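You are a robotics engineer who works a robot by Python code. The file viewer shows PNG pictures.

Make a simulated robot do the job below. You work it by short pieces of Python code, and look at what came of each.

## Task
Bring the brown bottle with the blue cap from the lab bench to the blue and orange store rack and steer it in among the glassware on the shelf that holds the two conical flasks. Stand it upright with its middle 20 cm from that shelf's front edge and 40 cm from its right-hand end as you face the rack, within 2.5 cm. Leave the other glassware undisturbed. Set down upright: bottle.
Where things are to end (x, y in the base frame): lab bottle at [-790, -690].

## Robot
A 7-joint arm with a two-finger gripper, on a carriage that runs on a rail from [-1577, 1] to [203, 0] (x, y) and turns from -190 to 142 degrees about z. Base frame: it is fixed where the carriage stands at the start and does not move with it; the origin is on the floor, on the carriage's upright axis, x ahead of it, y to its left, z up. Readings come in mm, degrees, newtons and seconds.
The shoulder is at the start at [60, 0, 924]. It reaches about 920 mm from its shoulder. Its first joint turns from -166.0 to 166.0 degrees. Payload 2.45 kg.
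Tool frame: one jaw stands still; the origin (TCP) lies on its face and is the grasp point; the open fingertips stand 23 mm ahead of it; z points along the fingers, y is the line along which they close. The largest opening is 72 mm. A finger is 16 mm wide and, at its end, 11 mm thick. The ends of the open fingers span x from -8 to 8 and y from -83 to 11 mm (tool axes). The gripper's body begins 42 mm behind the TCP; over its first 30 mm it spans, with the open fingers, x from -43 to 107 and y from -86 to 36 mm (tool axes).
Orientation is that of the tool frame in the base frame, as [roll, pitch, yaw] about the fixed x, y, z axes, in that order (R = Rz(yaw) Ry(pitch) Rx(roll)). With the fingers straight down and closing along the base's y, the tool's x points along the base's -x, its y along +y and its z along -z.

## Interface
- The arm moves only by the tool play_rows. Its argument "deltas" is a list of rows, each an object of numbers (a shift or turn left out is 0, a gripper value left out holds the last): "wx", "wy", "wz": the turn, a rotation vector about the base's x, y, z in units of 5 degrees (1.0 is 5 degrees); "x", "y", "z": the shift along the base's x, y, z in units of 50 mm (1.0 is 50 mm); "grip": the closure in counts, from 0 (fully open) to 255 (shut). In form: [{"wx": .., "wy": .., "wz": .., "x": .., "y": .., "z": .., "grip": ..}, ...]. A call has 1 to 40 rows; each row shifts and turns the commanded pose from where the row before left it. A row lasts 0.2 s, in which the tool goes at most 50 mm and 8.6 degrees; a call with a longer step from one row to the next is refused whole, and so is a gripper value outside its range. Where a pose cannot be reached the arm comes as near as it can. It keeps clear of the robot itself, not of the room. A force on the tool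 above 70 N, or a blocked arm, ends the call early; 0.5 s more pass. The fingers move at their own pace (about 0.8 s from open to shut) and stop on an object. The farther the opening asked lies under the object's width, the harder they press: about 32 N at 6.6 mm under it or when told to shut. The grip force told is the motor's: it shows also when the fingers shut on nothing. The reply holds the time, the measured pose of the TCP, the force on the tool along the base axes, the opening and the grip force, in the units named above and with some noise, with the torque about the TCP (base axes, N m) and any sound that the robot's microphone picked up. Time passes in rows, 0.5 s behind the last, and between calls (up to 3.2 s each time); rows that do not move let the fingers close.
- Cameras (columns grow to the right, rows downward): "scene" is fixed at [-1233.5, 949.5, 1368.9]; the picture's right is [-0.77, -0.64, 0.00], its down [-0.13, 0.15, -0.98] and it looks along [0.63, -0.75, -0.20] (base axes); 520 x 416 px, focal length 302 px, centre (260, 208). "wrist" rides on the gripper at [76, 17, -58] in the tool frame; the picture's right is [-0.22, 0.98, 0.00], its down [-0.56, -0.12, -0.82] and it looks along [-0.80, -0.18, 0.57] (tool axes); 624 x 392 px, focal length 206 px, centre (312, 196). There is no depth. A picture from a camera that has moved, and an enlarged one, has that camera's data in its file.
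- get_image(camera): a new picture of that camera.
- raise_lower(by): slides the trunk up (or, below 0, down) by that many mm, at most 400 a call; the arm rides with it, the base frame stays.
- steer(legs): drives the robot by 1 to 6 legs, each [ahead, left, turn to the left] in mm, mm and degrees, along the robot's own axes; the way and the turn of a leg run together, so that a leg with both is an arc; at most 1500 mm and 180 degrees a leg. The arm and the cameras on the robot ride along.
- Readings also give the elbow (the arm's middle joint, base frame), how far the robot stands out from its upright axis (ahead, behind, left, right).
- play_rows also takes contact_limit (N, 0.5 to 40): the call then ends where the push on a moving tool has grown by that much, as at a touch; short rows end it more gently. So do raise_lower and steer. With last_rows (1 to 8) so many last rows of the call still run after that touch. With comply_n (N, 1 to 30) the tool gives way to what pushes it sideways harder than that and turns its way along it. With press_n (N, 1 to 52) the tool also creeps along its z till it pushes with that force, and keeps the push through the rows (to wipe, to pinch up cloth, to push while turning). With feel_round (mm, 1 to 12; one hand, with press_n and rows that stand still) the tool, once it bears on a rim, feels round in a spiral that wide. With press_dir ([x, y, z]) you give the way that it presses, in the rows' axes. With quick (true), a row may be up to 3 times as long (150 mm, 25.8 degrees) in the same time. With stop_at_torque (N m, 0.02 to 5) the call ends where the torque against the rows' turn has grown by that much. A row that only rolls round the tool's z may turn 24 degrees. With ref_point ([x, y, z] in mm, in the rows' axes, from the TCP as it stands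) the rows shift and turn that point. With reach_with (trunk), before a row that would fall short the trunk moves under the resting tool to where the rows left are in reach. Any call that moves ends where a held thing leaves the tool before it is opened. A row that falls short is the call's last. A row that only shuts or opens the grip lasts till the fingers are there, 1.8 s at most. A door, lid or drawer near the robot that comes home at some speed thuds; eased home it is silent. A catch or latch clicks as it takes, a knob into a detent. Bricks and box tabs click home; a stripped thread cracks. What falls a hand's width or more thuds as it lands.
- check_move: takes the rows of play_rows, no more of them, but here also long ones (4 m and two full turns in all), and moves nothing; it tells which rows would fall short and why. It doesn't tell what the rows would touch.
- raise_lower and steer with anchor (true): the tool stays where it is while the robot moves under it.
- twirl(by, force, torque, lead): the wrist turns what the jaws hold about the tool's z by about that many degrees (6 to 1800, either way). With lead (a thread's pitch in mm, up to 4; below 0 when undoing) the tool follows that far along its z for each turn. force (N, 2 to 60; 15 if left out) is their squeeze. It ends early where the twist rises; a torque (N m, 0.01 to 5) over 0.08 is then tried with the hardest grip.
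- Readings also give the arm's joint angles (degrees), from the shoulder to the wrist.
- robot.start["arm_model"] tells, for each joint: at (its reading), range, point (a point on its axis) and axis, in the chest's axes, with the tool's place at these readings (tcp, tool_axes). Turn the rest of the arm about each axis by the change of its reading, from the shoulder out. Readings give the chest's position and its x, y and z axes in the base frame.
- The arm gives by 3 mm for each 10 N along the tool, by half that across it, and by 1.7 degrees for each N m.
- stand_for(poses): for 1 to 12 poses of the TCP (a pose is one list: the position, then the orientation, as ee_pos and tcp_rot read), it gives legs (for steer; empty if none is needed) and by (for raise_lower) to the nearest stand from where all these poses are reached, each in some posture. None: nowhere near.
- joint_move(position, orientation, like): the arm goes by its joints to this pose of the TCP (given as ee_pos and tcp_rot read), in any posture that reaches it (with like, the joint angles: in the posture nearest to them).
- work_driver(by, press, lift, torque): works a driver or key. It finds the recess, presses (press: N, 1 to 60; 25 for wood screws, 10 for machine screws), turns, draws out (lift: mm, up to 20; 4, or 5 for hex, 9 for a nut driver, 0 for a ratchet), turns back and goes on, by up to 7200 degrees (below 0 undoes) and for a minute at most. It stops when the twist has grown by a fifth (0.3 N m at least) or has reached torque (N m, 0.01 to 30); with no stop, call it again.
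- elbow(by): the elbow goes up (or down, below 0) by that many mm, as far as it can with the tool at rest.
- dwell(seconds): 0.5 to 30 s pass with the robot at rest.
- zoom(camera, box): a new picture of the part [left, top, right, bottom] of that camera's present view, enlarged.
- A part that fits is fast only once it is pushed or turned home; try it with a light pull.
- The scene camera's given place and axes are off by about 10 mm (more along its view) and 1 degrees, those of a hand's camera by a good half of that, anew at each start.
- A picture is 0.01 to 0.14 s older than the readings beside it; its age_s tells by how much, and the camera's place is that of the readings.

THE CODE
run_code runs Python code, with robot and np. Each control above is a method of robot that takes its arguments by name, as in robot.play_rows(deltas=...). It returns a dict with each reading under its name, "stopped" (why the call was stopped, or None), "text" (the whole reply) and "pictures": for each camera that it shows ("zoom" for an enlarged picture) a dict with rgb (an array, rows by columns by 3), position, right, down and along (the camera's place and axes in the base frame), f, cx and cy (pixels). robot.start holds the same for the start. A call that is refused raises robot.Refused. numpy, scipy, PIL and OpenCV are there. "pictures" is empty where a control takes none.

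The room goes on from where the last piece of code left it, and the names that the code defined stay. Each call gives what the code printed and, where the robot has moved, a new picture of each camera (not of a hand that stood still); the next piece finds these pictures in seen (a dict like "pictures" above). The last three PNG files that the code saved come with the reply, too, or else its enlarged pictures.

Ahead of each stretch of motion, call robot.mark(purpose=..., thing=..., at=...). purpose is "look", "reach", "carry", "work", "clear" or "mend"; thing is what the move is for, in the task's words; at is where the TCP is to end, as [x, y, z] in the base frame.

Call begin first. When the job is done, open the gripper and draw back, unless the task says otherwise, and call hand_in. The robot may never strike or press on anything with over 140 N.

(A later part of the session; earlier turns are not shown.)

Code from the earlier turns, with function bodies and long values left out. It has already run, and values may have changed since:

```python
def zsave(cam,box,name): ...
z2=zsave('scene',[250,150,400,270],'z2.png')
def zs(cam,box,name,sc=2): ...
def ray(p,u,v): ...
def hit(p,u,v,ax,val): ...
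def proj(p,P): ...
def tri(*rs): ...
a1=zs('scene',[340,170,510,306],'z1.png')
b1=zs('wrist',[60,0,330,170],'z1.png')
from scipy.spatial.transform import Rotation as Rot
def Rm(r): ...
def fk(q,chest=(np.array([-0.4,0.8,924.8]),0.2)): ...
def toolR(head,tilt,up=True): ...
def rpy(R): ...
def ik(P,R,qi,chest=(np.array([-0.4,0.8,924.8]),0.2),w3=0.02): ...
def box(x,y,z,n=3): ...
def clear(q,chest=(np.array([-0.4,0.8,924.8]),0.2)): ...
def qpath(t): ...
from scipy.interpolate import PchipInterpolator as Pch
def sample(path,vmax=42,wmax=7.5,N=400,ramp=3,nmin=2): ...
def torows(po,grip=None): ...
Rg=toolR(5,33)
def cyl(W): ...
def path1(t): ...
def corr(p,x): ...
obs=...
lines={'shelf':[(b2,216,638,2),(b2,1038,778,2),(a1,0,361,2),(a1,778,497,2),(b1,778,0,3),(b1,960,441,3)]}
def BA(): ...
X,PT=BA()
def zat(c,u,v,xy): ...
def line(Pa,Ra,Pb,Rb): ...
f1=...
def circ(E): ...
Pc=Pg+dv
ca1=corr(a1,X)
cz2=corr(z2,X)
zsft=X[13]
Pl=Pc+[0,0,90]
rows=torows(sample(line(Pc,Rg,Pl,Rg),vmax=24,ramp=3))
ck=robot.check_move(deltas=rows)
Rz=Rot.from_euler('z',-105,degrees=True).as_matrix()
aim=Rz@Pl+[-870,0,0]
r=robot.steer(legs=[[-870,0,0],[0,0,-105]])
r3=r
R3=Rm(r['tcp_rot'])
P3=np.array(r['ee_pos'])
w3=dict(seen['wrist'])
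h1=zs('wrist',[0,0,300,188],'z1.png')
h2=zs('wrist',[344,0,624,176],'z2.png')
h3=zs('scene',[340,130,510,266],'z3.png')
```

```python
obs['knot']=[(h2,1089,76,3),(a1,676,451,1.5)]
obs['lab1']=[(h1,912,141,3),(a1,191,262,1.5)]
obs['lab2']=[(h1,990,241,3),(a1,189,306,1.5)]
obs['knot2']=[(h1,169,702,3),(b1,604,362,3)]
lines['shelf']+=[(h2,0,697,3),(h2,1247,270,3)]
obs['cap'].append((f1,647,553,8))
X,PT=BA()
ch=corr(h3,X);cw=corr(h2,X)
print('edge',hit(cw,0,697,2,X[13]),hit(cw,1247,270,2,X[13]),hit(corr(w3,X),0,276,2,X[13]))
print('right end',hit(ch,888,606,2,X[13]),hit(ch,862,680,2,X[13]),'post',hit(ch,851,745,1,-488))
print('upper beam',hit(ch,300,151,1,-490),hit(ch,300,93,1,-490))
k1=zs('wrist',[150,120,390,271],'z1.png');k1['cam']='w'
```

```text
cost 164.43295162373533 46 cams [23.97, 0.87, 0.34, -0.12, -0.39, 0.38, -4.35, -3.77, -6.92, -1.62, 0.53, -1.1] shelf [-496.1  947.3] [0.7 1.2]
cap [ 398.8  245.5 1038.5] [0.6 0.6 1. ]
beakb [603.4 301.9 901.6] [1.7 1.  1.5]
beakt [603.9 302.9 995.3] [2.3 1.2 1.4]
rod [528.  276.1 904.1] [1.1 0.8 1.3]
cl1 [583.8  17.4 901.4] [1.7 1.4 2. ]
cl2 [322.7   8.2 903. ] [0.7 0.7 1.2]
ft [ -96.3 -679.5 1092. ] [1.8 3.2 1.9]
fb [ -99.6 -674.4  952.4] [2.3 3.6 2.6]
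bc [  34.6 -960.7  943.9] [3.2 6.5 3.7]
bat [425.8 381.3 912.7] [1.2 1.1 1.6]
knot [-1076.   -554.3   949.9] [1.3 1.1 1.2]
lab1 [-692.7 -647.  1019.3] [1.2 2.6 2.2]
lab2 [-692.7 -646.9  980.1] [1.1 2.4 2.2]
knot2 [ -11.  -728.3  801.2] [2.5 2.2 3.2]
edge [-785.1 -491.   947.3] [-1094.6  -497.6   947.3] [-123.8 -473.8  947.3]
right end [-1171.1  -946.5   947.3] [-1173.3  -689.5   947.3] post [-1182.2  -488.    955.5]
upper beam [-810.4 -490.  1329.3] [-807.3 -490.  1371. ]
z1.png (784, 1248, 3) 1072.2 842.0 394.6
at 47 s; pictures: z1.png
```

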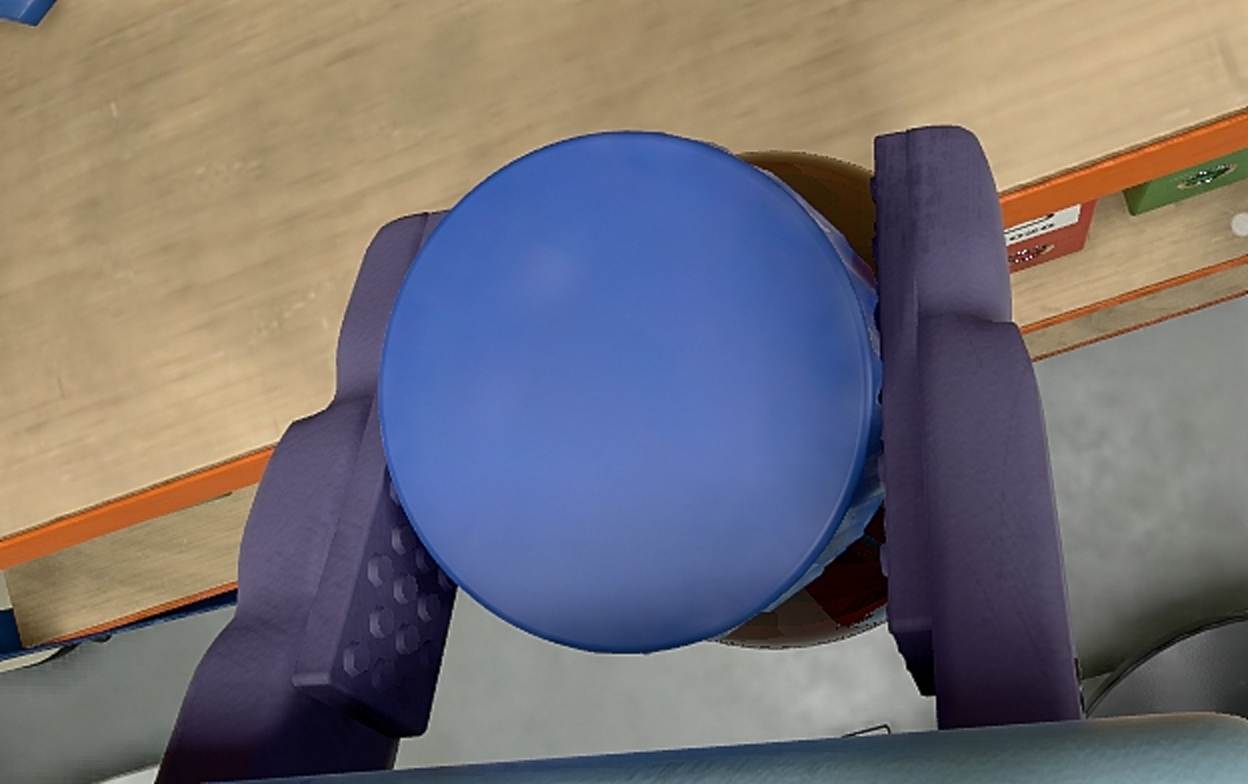

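```python
del obs['knot2']
X,PT=BA()
ch=corr(h3,X);cw=corr(h2,X)
print('edge',hit(cw,0,697,2,X[13]),hit(cw,1247,270,2,X[13]),hit(corr(w3,X),0,276,2,X[13]))
print('right end',hit(ch,888,606,2,X[13]),hit(ch,862,680,2,X[13]),'post',hit(ch,851,745,1,-488))
print('left end',hit(corr(b1,X),942,520,2,X[13]),hit(corr(b1,X),182,679,2,X[13]))
print('upper beam',hit(ch,300,151,1,-490),hit(ch,300,93,1,-490))
ck1=corr(k1,X)
C,D=circ([hit(ck1,u,v,2,P3[2]+12) for u,v in((380,400),(625,130),(872,390),(630,653))]);print('cap',C,D,R3.T@(C-[0,0,12]-P3))
Rp=toolR(-100,33)
Pp=np.array([-790,-690,X[13]+126.5+15])+23*Rp[:,1]
zz=Pch([0,.5,1],[P3[2],P3[2]-6,Pp[2]]);ln=line(P3,R3,Pp,Rp)
def path2(t):
    p,R=ln(t);p=p.copy();p[2]=zz(t);return p,R
rows=torows(sample(path2,vmax=25,ramp=4))
print(Pp,len(rows),robot.check_move(deltas=rows)['text'])
chest=(np.array(r3['chest position']),-105.4)
q,e=ik(Pp,Rp,np.array(r3['joint angles']),chest);print(q,e,fk(q,chest)[2])
```

```text
cost 33.755187221016975 45 cams [10.9, -4.65, -6.02, -0.34, 0.06, 0.48, -3.9, -0.53, -7.43, -0.43, 0.29, -0.05] shelf [-493.   946.2] [0.8 1.2]
cap [ 399.2  245.1 1039.4] [0.6 0.6 1. ]
beakb [610.8 298.9 901.1] [1.9 1.1 1.5]
beakt [611.4 299.  994.3] [2.4 1.3 1.4]
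rod [533.4 274.2 903.9] [1.2 0.8 1.3]
cl1 [585.1  11.3 900.7] [1.8 1.5 2. ]
cl2 [320.8   9.6 902.1] [0.7 0.8 1.2]
ft [-104.9 -672.9 1091.2] [1.9 3.1 1.9]
fb [-109.9 -666.   952.5] [2.3 3.5 2.5]
bc [  13.6 -938.8  945.3] [3.4 6.2 3.6]
bat [431.5 380.9 913.6] [1.3 1.2 1.6]
knot [-1081.5  -550.5   949.3] [1.4 1.1 1.2]
lab1 [-693.6 -657.4 1015.4] [1.2 3.  2.3]
lab2 [-693.8 -657.1  975.7] [1.2 2.7 2.3]
edge [-786.  -492.9  946.2] [-1098.5  -492.8   946.2] [-120.3 -489.9  946.2]
right end [-1180.4  -940.5   946.2] [-1180.3  -685.6   946.2] post [-1187.4  -488.    953.7]
left end [  11.5 -514.4  946.2] [  13.1 -937.1  946.2]
upper beam [-812.7 -490.  1330.2] [-809.5 -490.  1372.1]
cap [-740.  -449.7 1128.9] 48.420235285870916 [ -0.7 -24.7  -1. ]
[-812.7 -686.  1087.7] 13 every row is in reach
[ -27.2   20.7    0.    94.7  -69.1   23.7 -112.1] 1.5071314567313956e-12 [[-886.4  -58.1  756.4]
 [-886.4  -58.1  924.8]
 [-877.6 -100.2 1038.7]
 [-849.7 -233.3 1291.1]
 [-827.2 -341.1 1281.2]
 [-786.3 -536.  1186.7]
 [-796.5 -593.9 1148.6]]
at 47 s; pictures: scene, wrist
```

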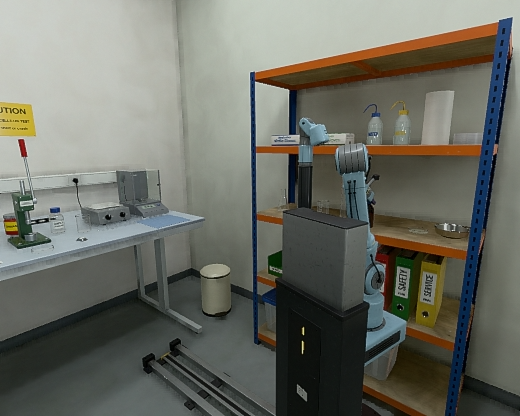

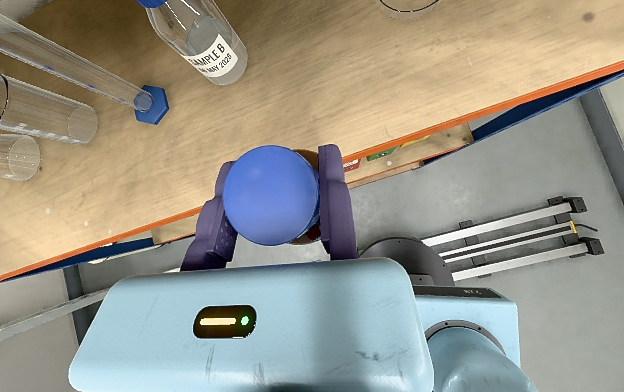

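```python
Pp=np.array([-788.5,-691,X[13]+126.5+15])+23.5*Rp[:,1]
zz=Pch([0,.5,1],[P3[2],P3[2]-6,Pp[2]]);ln=line(P3,R3,Pp,Rp)
rows=torows(sample(path2,vmax=25,ramp=4))
robot.mark(purpose='carry',thing='brown bottle with the blue cap',at=[float(a) for a in Pp])
r=robot.play_rows(deltas=rows);print(r['text'])
m1=zs('scene',[330,165,450,261],'z1.png');m1['cam']='s'
m2=zs('wrist',[0,0,624,392],'z2.png');m2['cam']='w'
```

```text
clock: 50.5
ee_pos: [-810.1, -685.2, 1088.6]
tcp_rot: [179.7, -56.8, -99.8]
contact_force: [-0.6, -0.5, -4.2]
torque: [-0.04, 0.1, 0.01]
finger_gap: 45.7
grasp_force: 30.2
joint angles: [2.5, 25.5, 42.5, 94.2, -93.2, 41.5, -108.0]
elbow: [-926.9, -255.1, 1278.1]
joints allow a turn about the tool's z of: [280.0, -60.0]
trunk travel left (down, up): [-407.0, 183.0]
robot x, y, heading: [-870.9, 2.4, -105.3]
stands out: [670.0, 458.0, 1270.0, 916.0]
chest position: [-870.5, -0.3, 924.9]
chest axes: [[-0.2657, -0.9641, -0.0003], [0.9641, -0.2657, 0.0], [0.0, -0.0003, 1.0]]
z1.png (832, 1040, 3) 2615.6 -606.6 372.6
z2.png (784, 1248, 3) 413.0 624.0 392.0
at 50 s; pictures: scene, wrist, z1.png, z2.png
```

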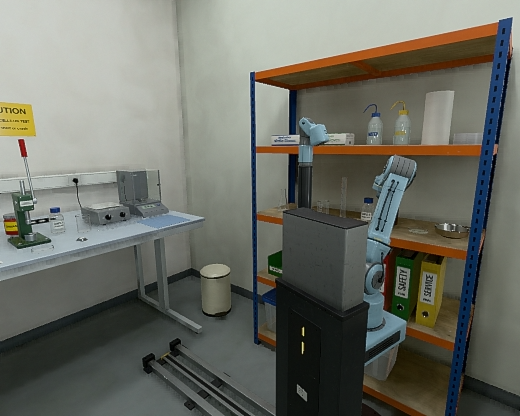

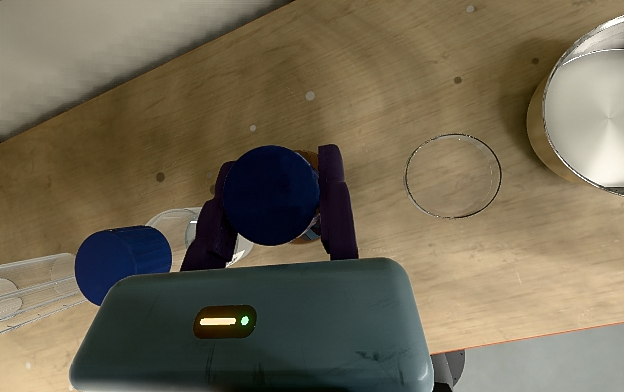

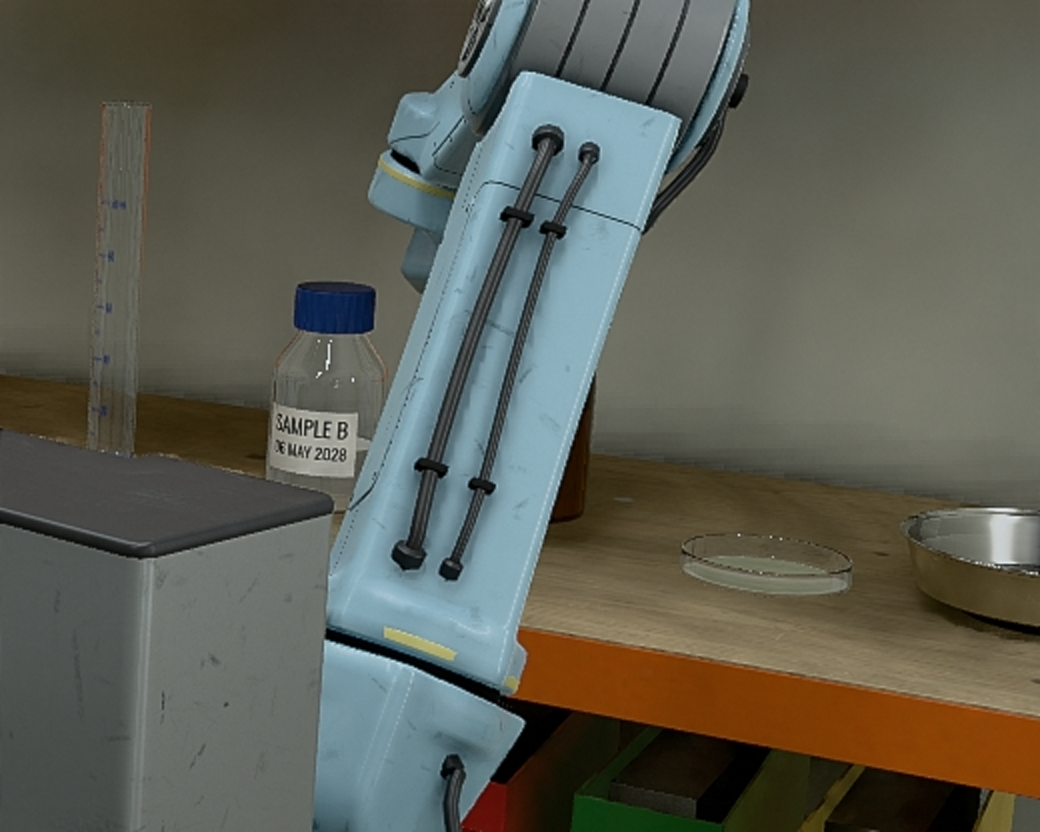

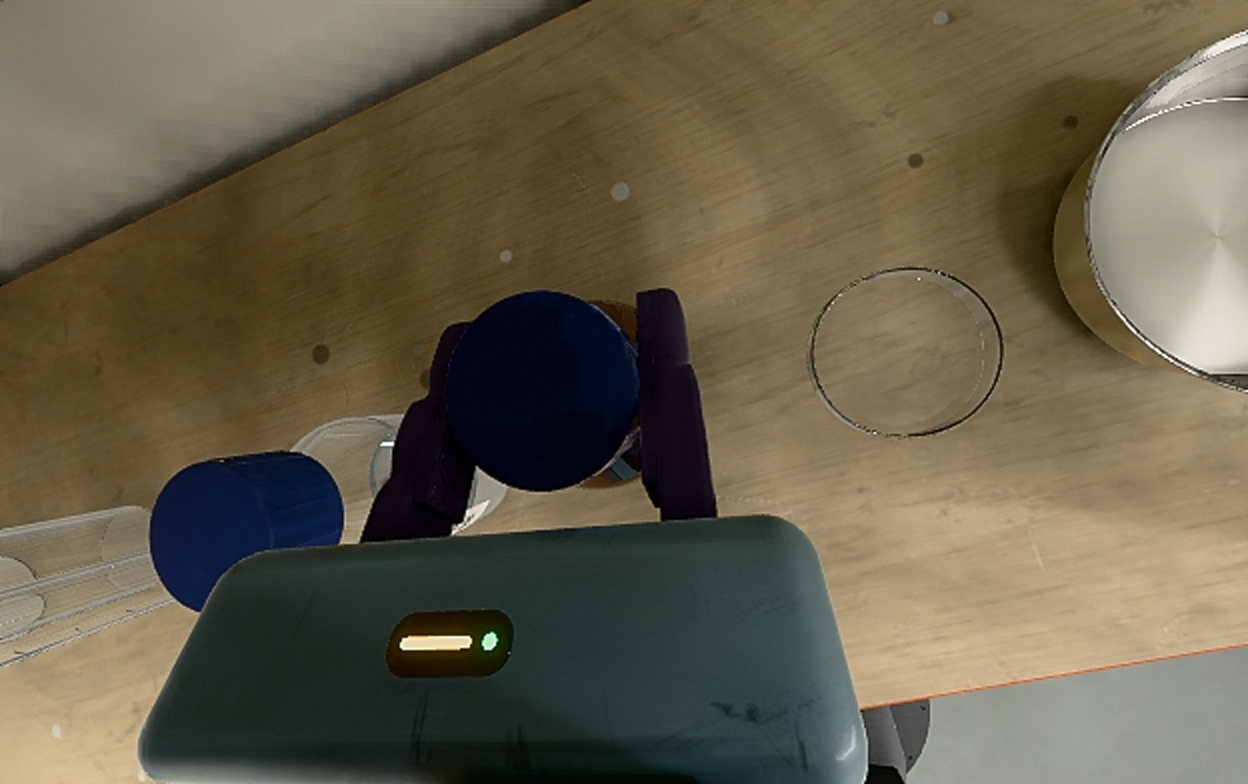

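```python
cm=corr(m2,X)
print('edge',hit(cm,862,708,2,X[13]),hit(cm,1247,645,2,X[13]),'back',hit(cm,0,286,2,X[13]),hit(cm,590,0,2,X[13]))
print('scratch',tri(ray(cm,1042,568),ray(corr(h2,X),571,297)))
robot.mark(purpose='carry',thing='brown bottle with the blue cap',at=[float(a) for a in Pp-[0,0,15]])
r=robot.play_rows(deltas=[dict(z=-.07)]*2+[dict(z=-.025)]*14,contact_limit=3.5);print(r['text'])
```

```text
edge [-857.7 -489.   946.2] [-1035.2  -489.6   946.2] back [-297.4 -934.2  946.2] [-831.6 -935.6  946.2]
scratch (array([-961.5, -544.8,  948.9]), [0.6, 0.6])
clock: 52.9
ee_pos: [-809.8, -685.2, 1076.4]
tcp_rot: [179.8, -56.8, -99.8]
contact_force: [0.2, 0.8, -3.5]
torque: [0.01, 0.07, 0.01]
finger_gap: 45.7
grasp_force: 30.2
joint angles: [2.0, 26.0, 41.5, 95.6, -95.6, 40.7, -104.6]
elbow: [-922.4, -260.3, 1278.5]
joints allow a turn about the tool's z of: [280.0, -60.0]
trunk travel left (down, up): [-408.0, 182.0]
robot x, y, heading: [-870.9, 2.4, -105.3]
stands out: [670.0, 458.0, 1270.0, 916.0]
chest position: [-870.4, -0.3, 924.9]
chest axes: [[-0.2656, -0.9641, -0.0002], [0.9641, -0.2656, -0.0001], [0.0, -0.0002, 1.0]]
stopped in row 10: the force on the tool changed by as much as was asked; the commanded pose now lies on the row's line, as far along as the tool got
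at 53 s; pictures: scene, wrist
```

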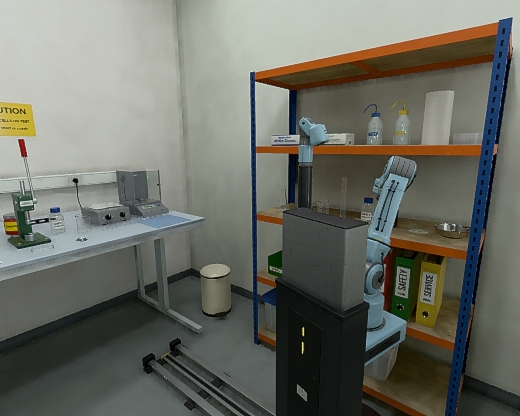

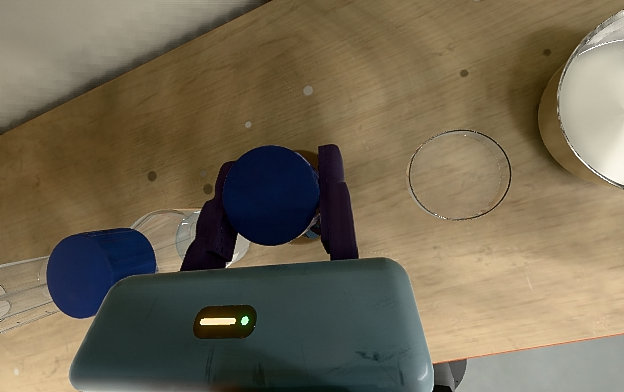

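```python
P4=np.array(r['ee_pos']);R4=Rm(r['tcp_rot']);print('bottle',P4-23.5*R4[:,1])
dv=7*Rp[:,1]
robot.mark(purpose='clear',thing='brown bottle with the blue cap',at=[float(a) for a in P4+dv-[0,0,.8]])
r=robot.play_rows(deltas=[dict(z=-.016),dict(grip=85),dict(grip=50),dict(grip=20,x=float(dv[0]/100),y=float(dv[1]/100)),dict(grip=0,x=float(dv[0]/100),y=float(dv[1]/100))]);print(r['text'])
n1=zs('wrist',[150,120,390,271],'z1.png');n1['cam']='w'
```

```text
bottle [-786.7 -689.3 1076.4]
clock: 54.2
ee_pos: [-818.1, -685.7, 1075.6]
tcp_rot: [179.8, -56.9, -99.8]
contact_force: [-1.0, -0.1, 0.3]
torque: [0.02, 0.03, 0.0]
finger_gap: 71.4
grasp_force: 0.1
joint angles: [2.8, 25.7, 41.3, 96.2, -95.7, 39.6, -104.1]
elbow: [-927.4, -256.3, 1277.8]
joints allow a turn about the tool's z of: [280.0, -60.0]
trunk travel left (down, up): [-408.0, 182.0]
robot x, y, heading: [-870.9, 2.4, -105.3]
stands out: [671.0, 458.0, 1270.0, 916.0]
chest position: [-870.5, -0.1, 924.9]
chest axes: [[-0.2656, -0.9641, 0.0], [0.9641, -0.2656, 0.0], [0.0, 0.0, 1.0]]
z1.png (784, 1248, 3) 1072.2 842.0 394.6
at 54 s; pictures: scene, wrist, z1.png
```

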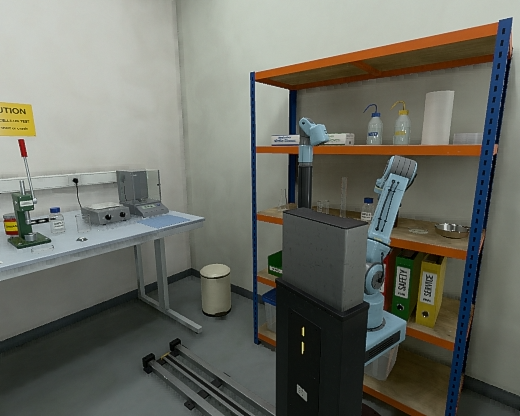

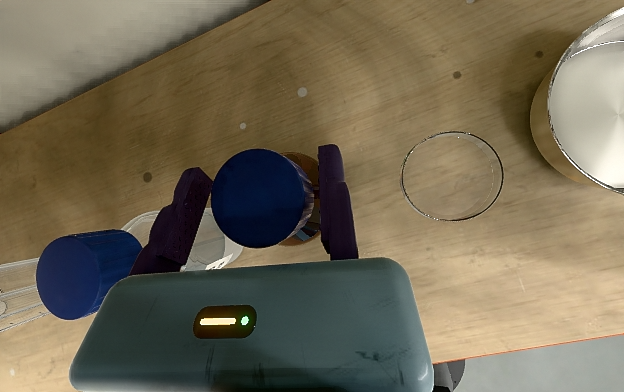

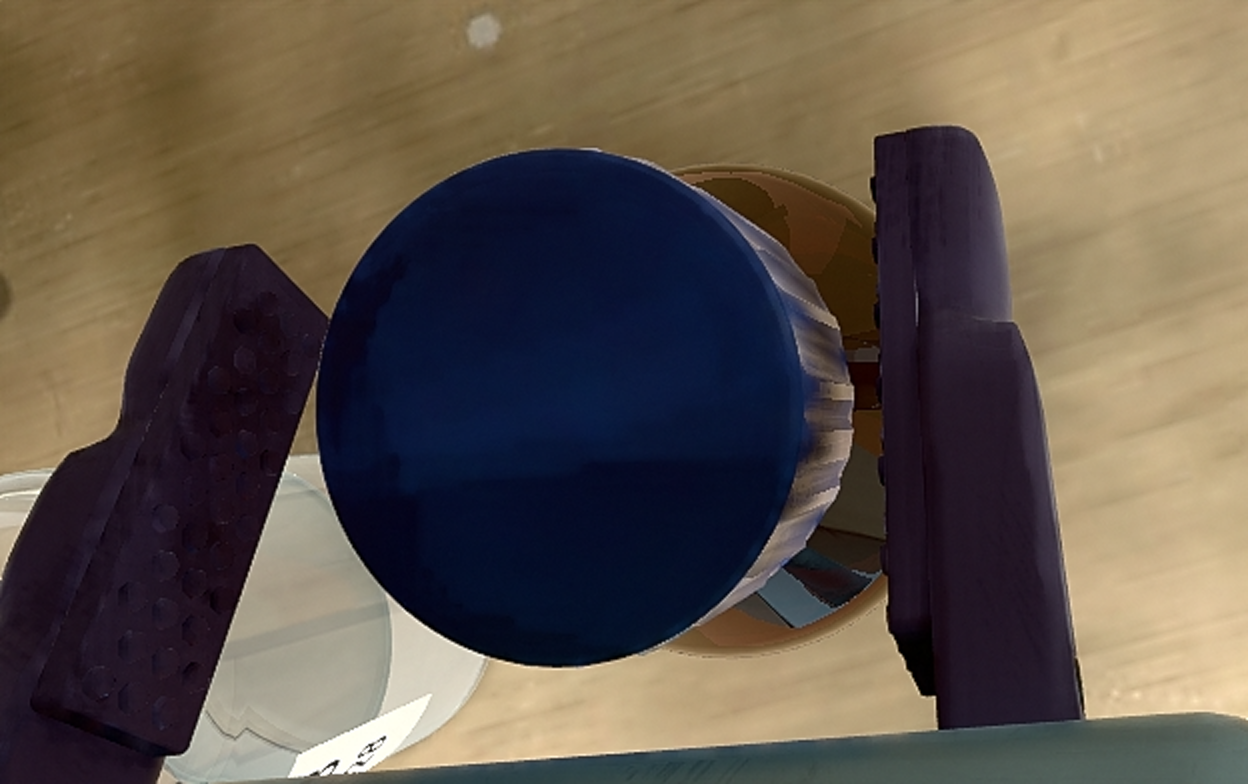

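```python
P5=np.array(r['ee_pos'])
hd=np.array([np.cos(np.radians(-99)),np.sin(np.radians(-99)),0])
Pe=P5-215*hd+[0,0,60]
rows=torows(sample(line(P5,Rp,Pe,Rp),vmax=30,ramp=4))
ck=robot.check_move(deltas=rows);print(len(rows),ck['text'])
if 'every row' in ck['text']:
    robot.mark(purpose='clear',thing='brown bottle with the blue cap',at=[float(a) for a in Pe])
    r=robot.play_rows(deltas=rows);print(r['text'])
    o1=zs('wrist',[0,0,624,392],'z1.png');o1['cam']='w'
    o2=zs('scene',[270,140,480,308],'z2.png');o2['cam']='s'
```

```text
11 every row is in reach
clock: 56.8
ee_pos: [-783.4, -473.9, 1135.6]
tcp_rot: [179.9, -56.8, -99.9]
contact_force: [0.1, -0.2, 0.3]
torque: [0.01, 0.03, 0.01]
finger_gap: 71.4
grasp_force: 0.0
joint angles: [5.9, -10.5, 40.6, 121.7, -61.1, 28.5, -113.5]
elbow: [-848.5, -26.0, 1328.4]
joints allow a turn about the tool's z of: [150.0, -60.0]
trunk travel left (down, up): [-408.0, 182.0]
robot x, y, heading: [-870.9, 2.4, -105.3]
stands out: [458.0, 458.0, 1270.0, 916.0]
chest position: [-870.5, -0.2, 924.9]
chest axes: [[-0.2657, -0.9641, -0.0001], [0.9641, -0.2657, 0.0], [0.0, -0.0001, 1.0]]
z1.png (784, 1248, 3) 413.0 624.0 392.0
z2.png (832, 1040, 3) 1494.6 -49.6 336.8
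at 57 s; pictures: scene, wrist, z1.png, z2.png
```

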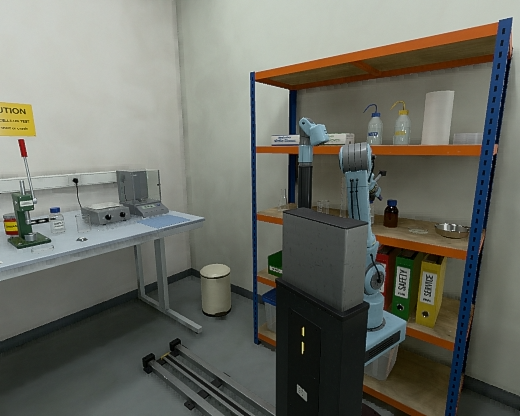

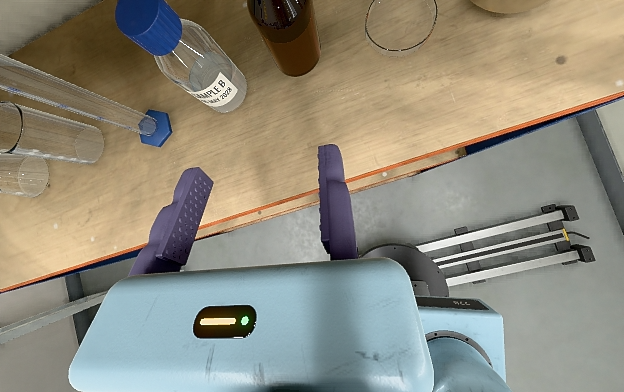

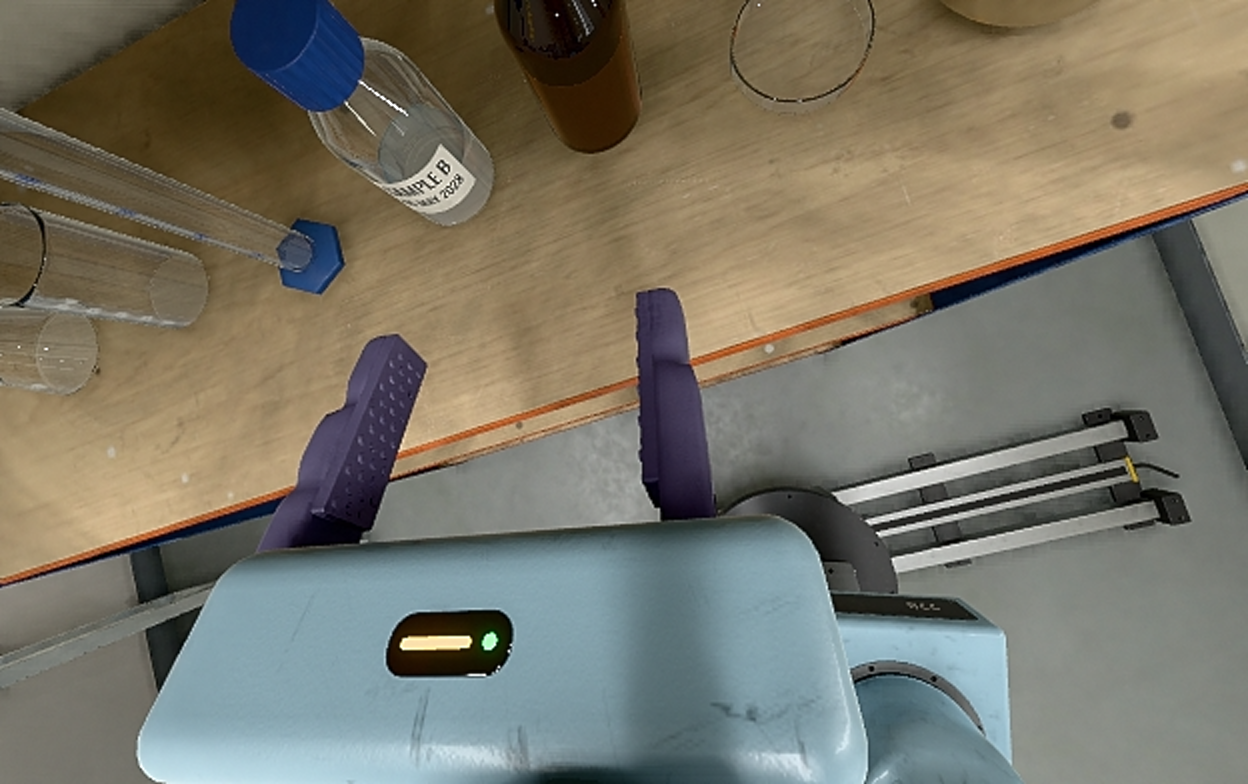

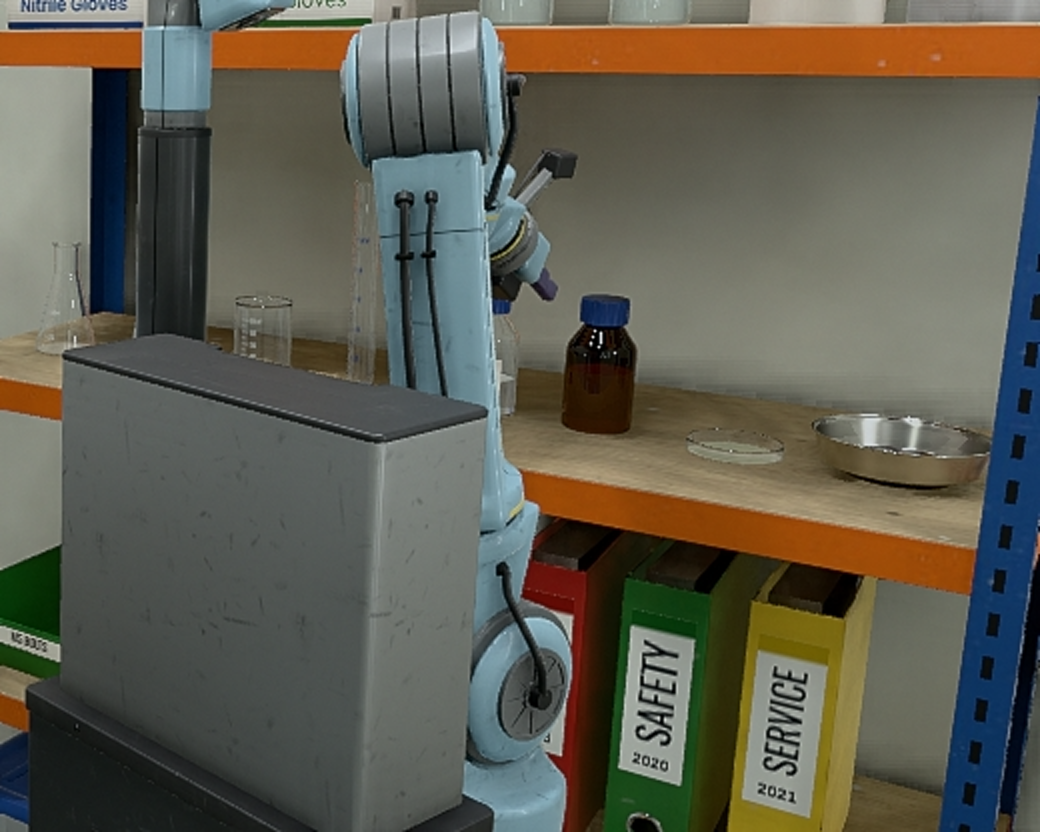

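```python
co=corr(o1,X);cn=corr(n1,X)
print('cap at release',circ([hit(cn,u,v,2,1087.5) for u,v in((317,410),(560,149),(803,400),(565,666))]))
print('foot now',circ([hit(co,u,v,2,953) for u,v in((560,138),(575,150),(592,153),(615,146),(633,128),(641,103))]))
print('front edge',hit(co,695,360,2,950),hit(co,400,451,2,950))
print('scene ray to cap at y=-689',hit(corr(o2,X),606,298,1,-689))
print('sample B label now / before',proj(co,PT['lab1']),'seen (442,143)')
```

```text
cap at release (array([-787.6, -688.8, 1087.5]), np.float64(47.83430829448982))
foot now (array([-787.1, -685.3,  953. ]), np.float64(66.21594051447644))
front edge [-801.2 -489.1  950. ] [-562.  -490.4  950. ]
scene ray to cap at y=-689 [-787.2 -689.  1090.4]
sample B label now / before [439.7 140.3] seen (442,143)
at 57 s; pictures: none, as the robot has not moved
```

Request:
hand_in()

```text
Handed in.
```

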